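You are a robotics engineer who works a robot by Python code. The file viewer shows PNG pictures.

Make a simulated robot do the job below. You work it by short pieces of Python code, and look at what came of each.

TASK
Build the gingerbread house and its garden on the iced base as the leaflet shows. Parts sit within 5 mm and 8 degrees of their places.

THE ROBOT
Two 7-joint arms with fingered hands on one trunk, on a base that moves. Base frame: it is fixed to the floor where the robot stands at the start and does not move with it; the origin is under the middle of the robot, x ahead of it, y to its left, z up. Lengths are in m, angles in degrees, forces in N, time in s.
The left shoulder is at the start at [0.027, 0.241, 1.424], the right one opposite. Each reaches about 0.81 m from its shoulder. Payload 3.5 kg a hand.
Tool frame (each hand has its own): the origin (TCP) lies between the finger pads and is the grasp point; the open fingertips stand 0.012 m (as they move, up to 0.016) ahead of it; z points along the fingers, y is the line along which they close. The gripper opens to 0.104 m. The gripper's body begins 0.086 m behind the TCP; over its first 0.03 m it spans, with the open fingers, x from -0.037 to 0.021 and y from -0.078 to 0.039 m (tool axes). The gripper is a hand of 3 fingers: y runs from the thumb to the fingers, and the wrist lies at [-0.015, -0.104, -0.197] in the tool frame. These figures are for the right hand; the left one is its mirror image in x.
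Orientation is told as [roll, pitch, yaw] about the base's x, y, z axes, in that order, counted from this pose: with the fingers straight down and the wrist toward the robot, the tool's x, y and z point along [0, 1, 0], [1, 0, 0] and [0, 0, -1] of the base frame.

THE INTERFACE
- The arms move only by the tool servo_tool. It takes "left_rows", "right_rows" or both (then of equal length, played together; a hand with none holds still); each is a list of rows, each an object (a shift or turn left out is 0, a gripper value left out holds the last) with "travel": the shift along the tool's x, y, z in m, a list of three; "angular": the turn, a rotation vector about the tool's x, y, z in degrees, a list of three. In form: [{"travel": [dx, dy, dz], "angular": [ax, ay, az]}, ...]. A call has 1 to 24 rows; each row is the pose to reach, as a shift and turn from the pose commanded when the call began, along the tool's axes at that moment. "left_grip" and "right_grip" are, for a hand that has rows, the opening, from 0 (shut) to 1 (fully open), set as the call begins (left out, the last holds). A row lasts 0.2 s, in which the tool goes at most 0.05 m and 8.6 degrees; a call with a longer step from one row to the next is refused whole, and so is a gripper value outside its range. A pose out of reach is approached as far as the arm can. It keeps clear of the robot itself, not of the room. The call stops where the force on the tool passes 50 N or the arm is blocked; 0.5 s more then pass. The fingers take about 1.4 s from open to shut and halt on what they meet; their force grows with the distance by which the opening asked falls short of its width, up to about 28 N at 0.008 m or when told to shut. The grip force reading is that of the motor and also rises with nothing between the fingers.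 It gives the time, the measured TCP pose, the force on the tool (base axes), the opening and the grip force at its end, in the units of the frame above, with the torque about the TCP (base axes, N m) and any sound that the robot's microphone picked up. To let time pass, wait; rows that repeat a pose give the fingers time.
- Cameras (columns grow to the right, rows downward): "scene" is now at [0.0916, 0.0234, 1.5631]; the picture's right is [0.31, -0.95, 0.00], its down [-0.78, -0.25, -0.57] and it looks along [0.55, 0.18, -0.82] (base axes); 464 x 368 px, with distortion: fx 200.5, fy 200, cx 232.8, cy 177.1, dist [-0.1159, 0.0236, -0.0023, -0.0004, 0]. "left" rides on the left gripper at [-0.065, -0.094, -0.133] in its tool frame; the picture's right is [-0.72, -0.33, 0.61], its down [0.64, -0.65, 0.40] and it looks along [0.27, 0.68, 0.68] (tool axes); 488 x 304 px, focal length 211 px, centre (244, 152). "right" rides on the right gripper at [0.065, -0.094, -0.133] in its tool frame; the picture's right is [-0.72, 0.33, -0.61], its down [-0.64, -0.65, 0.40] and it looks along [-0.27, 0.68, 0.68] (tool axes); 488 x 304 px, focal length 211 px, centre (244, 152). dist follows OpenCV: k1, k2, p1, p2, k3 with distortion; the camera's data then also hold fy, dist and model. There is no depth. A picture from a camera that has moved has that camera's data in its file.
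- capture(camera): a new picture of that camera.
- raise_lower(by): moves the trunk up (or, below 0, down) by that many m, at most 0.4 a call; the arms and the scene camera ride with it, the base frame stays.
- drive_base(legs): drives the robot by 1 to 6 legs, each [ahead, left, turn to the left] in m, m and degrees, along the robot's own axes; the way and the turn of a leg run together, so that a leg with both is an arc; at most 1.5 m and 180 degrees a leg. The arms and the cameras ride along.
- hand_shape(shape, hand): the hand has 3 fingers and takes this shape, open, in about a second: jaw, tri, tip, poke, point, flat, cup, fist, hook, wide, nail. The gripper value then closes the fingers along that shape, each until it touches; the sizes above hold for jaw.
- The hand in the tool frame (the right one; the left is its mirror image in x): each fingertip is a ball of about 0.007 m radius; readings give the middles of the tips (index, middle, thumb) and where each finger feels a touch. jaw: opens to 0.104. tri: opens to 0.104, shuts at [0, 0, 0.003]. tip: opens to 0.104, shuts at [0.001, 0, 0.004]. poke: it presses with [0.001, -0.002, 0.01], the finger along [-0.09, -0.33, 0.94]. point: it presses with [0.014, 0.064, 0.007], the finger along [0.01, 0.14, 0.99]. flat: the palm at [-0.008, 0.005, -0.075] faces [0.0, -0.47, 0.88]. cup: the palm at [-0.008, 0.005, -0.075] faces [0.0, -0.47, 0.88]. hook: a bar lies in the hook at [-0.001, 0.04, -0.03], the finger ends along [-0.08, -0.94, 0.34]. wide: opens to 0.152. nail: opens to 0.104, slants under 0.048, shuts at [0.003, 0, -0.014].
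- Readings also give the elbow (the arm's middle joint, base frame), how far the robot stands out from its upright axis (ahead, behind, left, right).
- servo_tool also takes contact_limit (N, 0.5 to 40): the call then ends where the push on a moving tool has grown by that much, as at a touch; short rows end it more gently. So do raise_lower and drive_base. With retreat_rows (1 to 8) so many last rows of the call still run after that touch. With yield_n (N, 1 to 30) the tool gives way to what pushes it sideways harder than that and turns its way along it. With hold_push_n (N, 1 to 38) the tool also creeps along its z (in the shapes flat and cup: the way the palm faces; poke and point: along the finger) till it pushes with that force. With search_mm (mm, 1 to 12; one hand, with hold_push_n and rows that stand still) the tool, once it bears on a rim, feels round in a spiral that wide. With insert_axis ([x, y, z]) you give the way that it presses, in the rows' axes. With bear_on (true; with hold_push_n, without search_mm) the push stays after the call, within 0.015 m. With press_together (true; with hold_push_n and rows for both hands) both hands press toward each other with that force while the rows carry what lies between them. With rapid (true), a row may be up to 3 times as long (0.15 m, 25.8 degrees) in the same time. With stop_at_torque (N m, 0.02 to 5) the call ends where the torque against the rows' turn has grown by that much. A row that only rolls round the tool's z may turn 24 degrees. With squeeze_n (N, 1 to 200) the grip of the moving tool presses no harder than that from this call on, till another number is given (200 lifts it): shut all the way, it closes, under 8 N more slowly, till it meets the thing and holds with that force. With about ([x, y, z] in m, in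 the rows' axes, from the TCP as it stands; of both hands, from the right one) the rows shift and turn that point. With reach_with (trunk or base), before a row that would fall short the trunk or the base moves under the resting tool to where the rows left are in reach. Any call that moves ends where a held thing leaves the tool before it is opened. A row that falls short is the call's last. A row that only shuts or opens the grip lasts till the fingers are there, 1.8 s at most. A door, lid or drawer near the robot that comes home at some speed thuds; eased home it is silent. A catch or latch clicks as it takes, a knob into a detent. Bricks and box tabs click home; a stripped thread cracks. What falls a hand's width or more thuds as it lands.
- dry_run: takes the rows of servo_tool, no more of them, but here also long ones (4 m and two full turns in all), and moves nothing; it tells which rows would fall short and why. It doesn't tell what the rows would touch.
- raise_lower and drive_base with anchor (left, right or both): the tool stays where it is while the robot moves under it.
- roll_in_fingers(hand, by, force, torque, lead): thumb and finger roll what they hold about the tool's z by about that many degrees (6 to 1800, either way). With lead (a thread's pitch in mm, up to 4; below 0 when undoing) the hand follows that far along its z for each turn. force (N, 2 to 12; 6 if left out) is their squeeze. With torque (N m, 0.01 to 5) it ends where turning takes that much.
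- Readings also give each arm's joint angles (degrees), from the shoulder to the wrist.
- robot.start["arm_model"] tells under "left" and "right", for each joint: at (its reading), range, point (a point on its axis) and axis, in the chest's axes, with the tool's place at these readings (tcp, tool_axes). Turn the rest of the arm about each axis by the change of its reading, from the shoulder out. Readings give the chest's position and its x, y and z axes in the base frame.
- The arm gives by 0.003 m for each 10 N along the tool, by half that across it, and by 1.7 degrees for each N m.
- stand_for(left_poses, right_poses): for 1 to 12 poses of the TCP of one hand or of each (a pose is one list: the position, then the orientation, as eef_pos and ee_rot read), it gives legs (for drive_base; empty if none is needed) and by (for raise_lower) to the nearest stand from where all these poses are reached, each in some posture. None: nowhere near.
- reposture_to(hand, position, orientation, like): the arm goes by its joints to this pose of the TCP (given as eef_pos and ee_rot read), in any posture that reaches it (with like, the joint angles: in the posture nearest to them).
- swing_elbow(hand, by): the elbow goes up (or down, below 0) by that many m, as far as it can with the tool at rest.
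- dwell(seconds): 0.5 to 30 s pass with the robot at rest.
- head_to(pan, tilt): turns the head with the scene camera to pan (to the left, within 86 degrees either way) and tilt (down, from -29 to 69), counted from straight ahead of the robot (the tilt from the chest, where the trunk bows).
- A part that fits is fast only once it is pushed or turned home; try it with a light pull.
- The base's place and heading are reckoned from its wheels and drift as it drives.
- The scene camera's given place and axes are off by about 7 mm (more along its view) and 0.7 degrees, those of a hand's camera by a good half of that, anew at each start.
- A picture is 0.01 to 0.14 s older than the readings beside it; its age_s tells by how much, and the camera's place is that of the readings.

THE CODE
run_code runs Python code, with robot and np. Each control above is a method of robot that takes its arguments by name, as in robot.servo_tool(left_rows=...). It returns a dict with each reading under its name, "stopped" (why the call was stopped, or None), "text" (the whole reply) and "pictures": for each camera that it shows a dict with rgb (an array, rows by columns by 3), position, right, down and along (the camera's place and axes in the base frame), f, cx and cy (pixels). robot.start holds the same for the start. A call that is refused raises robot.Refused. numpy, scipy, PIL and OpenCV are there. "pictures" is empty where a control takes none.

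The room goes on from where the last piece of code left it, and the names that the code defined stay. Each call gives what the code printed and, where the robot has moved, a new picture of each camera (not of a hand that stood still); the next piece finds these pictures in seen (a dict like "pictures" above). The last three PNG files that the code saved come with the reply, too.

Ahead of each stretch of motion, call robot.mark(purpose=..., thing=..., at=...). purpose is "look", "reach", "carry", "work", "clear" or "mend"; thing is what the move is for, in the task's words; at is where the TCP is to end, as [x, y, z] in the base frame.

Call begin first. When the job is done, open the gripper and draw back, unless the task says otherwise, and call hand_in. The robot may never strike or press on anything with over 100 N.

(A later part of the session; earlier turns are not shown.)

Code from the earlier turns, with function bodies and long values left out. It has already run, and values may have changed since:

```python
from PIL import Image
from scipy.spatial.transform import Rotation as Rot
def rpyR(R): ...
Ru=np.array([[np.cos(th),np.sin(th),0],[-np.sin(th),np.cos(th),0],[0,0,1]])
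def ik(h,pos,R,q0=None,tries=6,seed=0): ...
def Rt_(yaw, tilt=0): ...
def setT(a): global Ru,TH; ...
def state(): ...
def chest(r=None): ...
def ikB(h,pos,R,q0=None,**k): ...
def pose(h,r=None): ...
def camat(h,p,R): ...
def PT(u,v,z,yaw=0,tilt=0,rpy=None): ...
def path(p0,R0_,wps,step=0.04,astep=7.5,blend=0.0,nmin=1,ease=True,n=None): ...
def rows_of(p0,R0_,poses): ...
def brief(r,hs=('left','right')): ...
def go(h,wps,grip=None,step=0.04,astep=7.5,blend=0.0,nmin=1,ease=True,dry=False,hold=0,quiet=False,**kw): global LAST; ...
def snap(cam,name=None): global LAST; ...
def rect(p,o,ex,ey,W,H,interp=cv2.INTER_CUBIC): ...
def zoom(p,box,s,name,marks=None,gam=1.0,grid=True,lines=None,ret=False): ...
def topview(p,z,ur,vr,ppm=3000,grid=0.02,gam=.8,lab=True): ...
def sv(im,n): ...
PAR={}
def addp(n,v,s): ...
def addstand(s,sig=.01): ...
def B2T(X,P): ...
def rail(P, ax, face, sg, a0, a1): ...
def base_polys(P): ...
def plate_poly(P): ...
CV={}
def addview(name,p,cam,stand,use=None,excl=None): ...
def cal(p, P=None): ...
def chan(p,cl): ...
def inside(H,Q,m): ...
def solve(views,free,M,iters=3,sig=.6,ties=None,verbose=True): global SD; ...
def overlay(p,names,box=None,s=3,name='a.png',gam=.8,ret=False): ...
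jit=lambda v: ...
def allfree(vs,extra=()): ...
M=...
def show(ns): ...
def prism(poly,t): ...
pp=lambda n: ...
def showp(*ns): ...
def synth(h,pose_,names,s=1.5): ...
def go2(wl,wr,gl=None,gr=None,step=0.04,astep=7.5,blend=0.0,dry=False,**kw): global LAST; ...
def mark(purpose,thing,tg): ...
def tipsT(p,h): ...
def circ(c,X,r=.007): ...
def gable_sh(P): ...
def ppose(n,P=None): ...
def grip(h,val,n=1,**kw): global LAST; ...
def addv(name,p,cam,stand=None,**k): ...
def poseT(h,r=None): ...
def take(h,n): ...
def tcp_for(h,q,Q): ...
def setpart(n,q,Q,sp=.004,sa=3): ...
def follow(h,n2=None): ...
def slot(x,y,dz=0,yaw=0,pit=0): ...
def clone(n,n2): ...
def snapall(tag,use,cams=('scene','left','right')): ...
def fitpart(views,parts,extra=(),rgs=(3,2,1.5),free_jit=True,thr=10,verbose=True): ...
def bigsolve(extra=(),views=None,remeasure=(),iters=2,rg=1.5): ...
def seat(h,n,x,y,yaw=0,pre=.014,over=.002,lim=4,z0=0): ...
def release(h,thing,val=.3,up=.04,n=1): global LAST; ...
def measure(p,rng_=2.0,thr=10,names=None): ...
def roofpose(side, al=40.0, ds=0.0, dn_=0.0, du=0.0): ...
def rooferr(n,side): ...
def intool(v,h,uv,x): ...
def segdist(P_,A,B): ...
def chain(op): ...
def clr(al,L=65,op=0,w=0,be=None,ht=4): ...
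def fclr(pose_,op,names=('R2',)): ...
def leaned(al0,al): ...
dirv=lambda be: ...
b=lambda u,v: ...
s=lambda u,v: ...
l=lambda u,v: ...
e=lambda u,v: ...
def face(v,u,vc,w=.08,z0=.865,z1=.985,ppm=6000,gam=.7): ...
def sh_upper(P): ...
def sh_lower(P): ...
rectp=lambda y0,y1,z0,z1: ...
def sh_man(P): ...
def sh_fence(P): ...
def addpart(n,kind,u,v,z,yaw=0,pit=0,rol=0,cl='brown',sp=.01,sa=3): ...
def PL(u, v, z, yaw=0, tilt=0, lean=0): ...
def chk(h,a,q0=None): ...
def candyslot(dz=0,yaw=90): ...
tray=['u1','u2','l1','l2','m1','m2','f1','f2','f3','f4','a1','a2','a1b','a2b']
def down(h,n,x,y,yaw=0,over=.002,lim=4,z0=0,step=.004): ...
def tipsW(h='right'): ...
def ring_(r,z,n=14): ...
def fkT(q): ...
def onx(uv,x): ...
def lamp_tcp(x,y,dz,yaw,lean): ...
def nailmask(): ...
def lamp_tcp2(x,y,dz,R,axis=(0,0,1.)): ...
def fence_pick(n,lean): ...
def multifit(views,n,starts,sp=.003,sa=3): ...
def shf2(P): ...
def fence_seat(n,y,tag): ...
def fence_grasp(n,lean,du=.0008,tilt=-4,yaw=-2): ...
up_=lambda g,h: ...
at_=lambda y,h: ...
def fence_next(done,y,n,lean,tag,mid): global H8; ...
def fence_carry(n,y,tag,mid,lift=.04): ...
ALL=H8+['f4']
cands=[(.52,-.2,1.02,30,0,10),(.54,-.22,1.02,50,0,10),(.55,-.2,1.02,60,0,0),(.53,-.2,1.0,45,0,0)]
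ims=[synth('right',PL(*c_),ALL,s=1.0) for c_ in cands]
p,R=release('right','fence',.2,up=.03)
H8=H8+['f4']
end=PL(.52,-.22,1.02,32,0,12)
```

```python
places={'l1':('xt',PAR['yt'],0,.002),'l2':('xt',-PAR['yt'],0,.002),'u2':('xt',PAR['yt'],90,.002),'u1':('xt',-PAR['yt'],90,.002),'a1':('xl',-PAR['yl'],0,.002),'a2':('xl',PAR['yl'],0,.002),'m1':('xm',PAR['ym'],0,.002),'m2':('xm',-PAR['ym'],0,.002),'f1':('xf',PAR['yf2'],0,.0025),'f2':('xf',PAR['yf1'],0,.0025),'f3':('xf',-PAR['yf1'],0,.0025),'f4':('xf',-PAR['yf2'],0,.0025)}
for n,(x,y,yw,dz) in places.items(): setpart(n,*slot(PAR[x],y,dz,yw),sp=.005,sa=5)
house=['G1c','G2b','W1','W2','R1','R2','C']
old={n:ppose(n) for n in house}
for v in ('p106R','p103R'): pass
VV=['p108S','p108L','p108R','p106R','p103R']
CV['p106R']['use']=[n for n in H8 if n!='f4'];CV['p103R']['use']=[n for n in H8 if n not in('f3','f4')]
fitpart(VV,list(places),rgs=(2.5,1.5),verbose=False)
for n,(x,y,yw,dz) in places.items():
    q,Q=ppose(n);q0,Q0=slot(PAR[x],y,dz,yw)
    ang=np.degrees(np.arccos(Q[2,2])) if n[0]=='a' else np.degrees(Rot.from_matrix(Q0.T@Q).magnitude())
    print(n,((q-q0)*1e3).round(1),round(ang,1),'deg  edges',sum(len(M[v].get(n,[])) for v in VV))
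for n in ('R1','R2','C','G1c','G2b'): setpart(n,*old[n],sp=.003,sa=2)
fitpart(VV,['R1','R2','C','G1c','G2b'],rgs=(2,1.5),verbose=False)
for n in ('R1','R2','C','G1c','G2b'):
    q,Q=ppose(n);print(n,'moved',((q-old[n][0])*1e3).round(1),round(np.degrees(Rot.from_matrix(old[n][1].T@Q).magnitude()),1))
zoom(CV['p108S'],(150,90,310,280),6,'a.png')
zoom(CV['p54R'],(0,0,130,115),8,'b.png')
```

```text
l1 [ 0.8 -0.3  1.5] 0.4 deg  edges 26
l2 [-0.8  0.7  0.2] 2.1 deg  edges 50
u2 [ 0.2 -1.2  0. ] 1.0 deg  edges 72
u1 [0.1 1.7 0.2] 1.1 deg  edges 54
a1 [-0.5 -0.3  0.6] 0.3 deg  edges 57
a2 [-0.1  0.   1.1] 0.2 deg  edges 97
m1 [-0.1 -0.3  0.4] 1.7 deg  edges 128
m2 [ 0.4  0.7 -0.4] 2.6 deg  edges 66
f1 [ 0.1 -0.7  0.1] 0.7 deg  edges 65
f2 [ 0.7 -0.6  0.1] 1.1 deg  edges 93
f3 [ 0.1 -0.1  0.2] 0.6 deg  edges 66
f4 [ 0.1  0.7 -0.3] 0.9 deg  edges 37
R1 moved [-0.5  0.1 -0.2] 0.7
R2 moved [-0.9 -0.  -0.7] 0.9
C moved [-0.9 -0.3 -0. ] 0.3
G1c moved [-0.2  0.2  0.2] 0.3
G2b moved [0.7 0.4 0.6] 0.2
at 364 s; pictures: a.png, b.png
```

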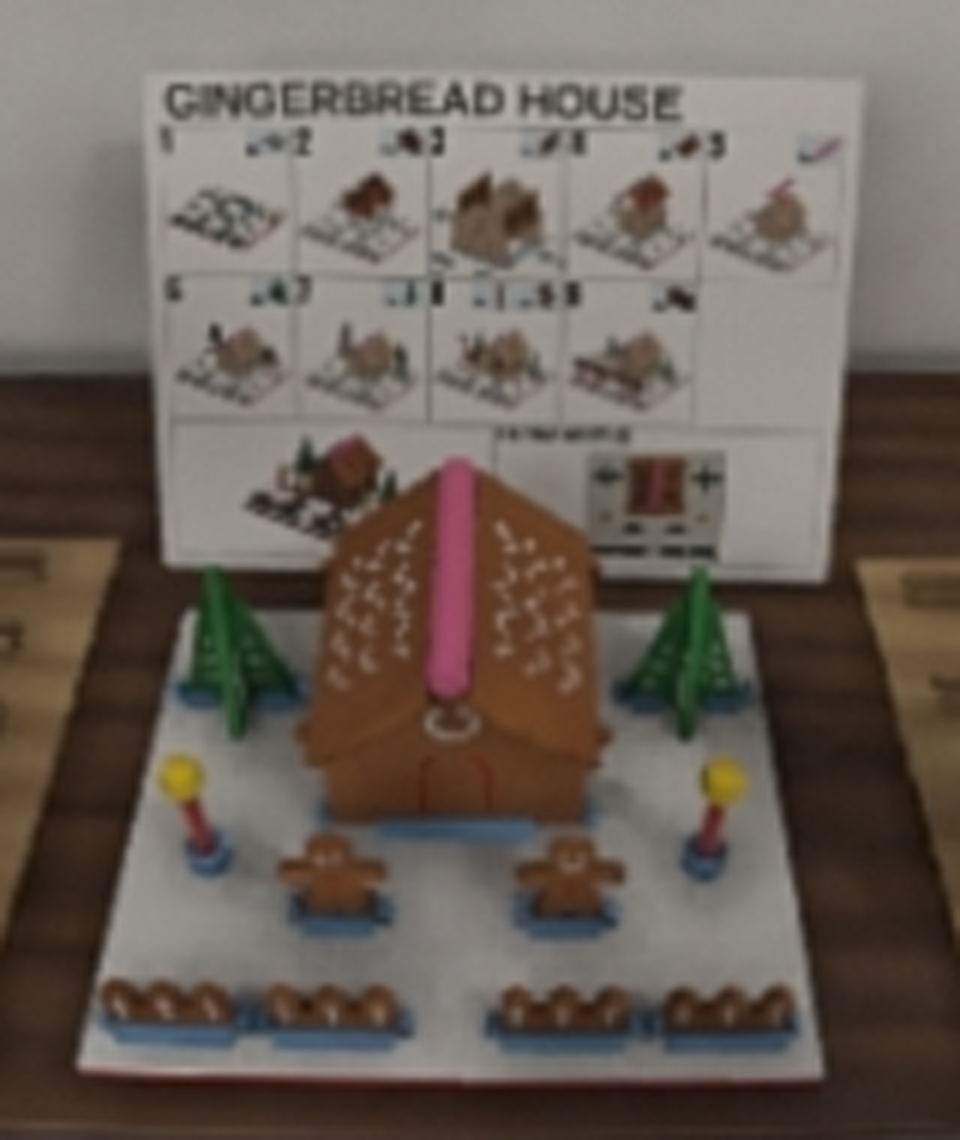

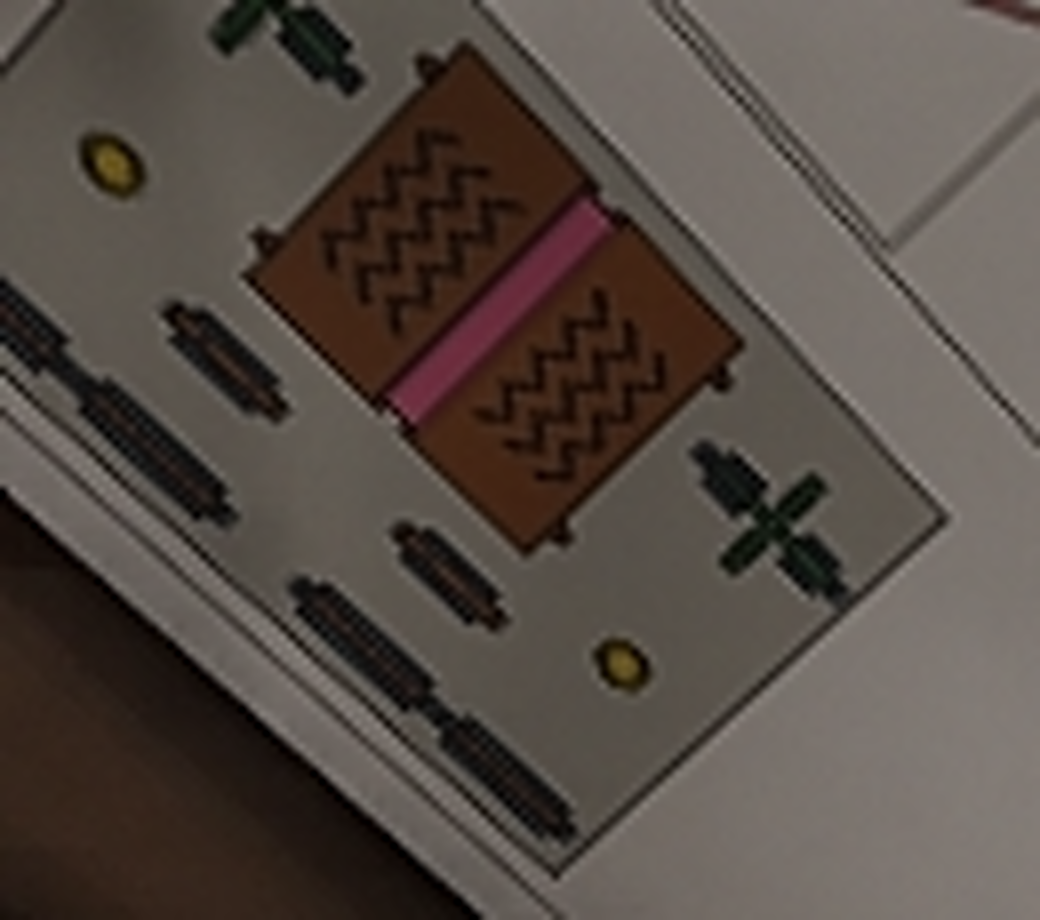

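```python
p,R=pose('left');end=(p+Ru.T@[-.03,.05,.05],R)
mark('clear','gingerbread house',end)
go('left',end,step=.02,grip=1.0)
vs=snapall('p109',H8)
overlay(CV['p109S'],[n for n in H8 if n not in('rails','plate')],(150,150,310,280),6,'a.png')
```

```text
t 365.3 stopped: None
  left T [0.6177 0.4047 1.0499] rpy [  0.1 -21.9 -72. ] F [ 0.2  0.5 -0.3] M [ 0.01 -0.02  0.02] w 0.0971 g 0.0 q [ 44  55 -18  70 113 -88 -74]
   > left joints allow a turn about the tool's z of: [90.0, -240.0]
at 367 s; pictures: scene, left, a.png
```

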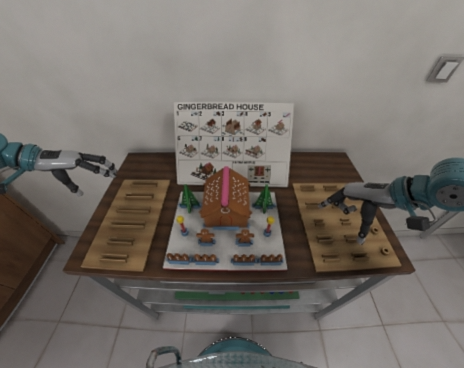

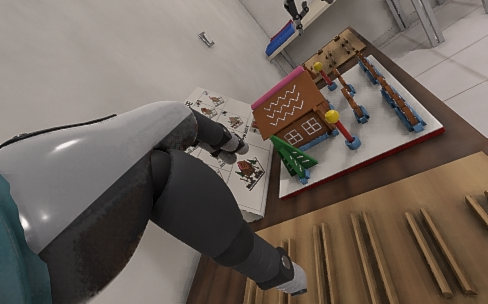

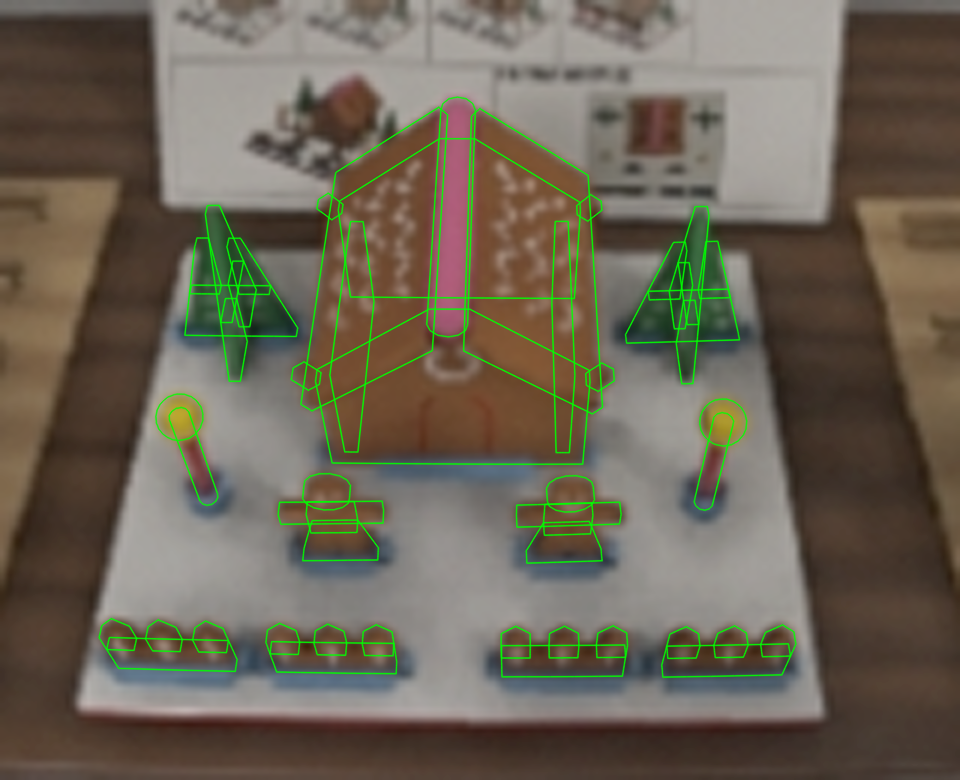

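Request:
hand_in()

```text
Handed in.
```

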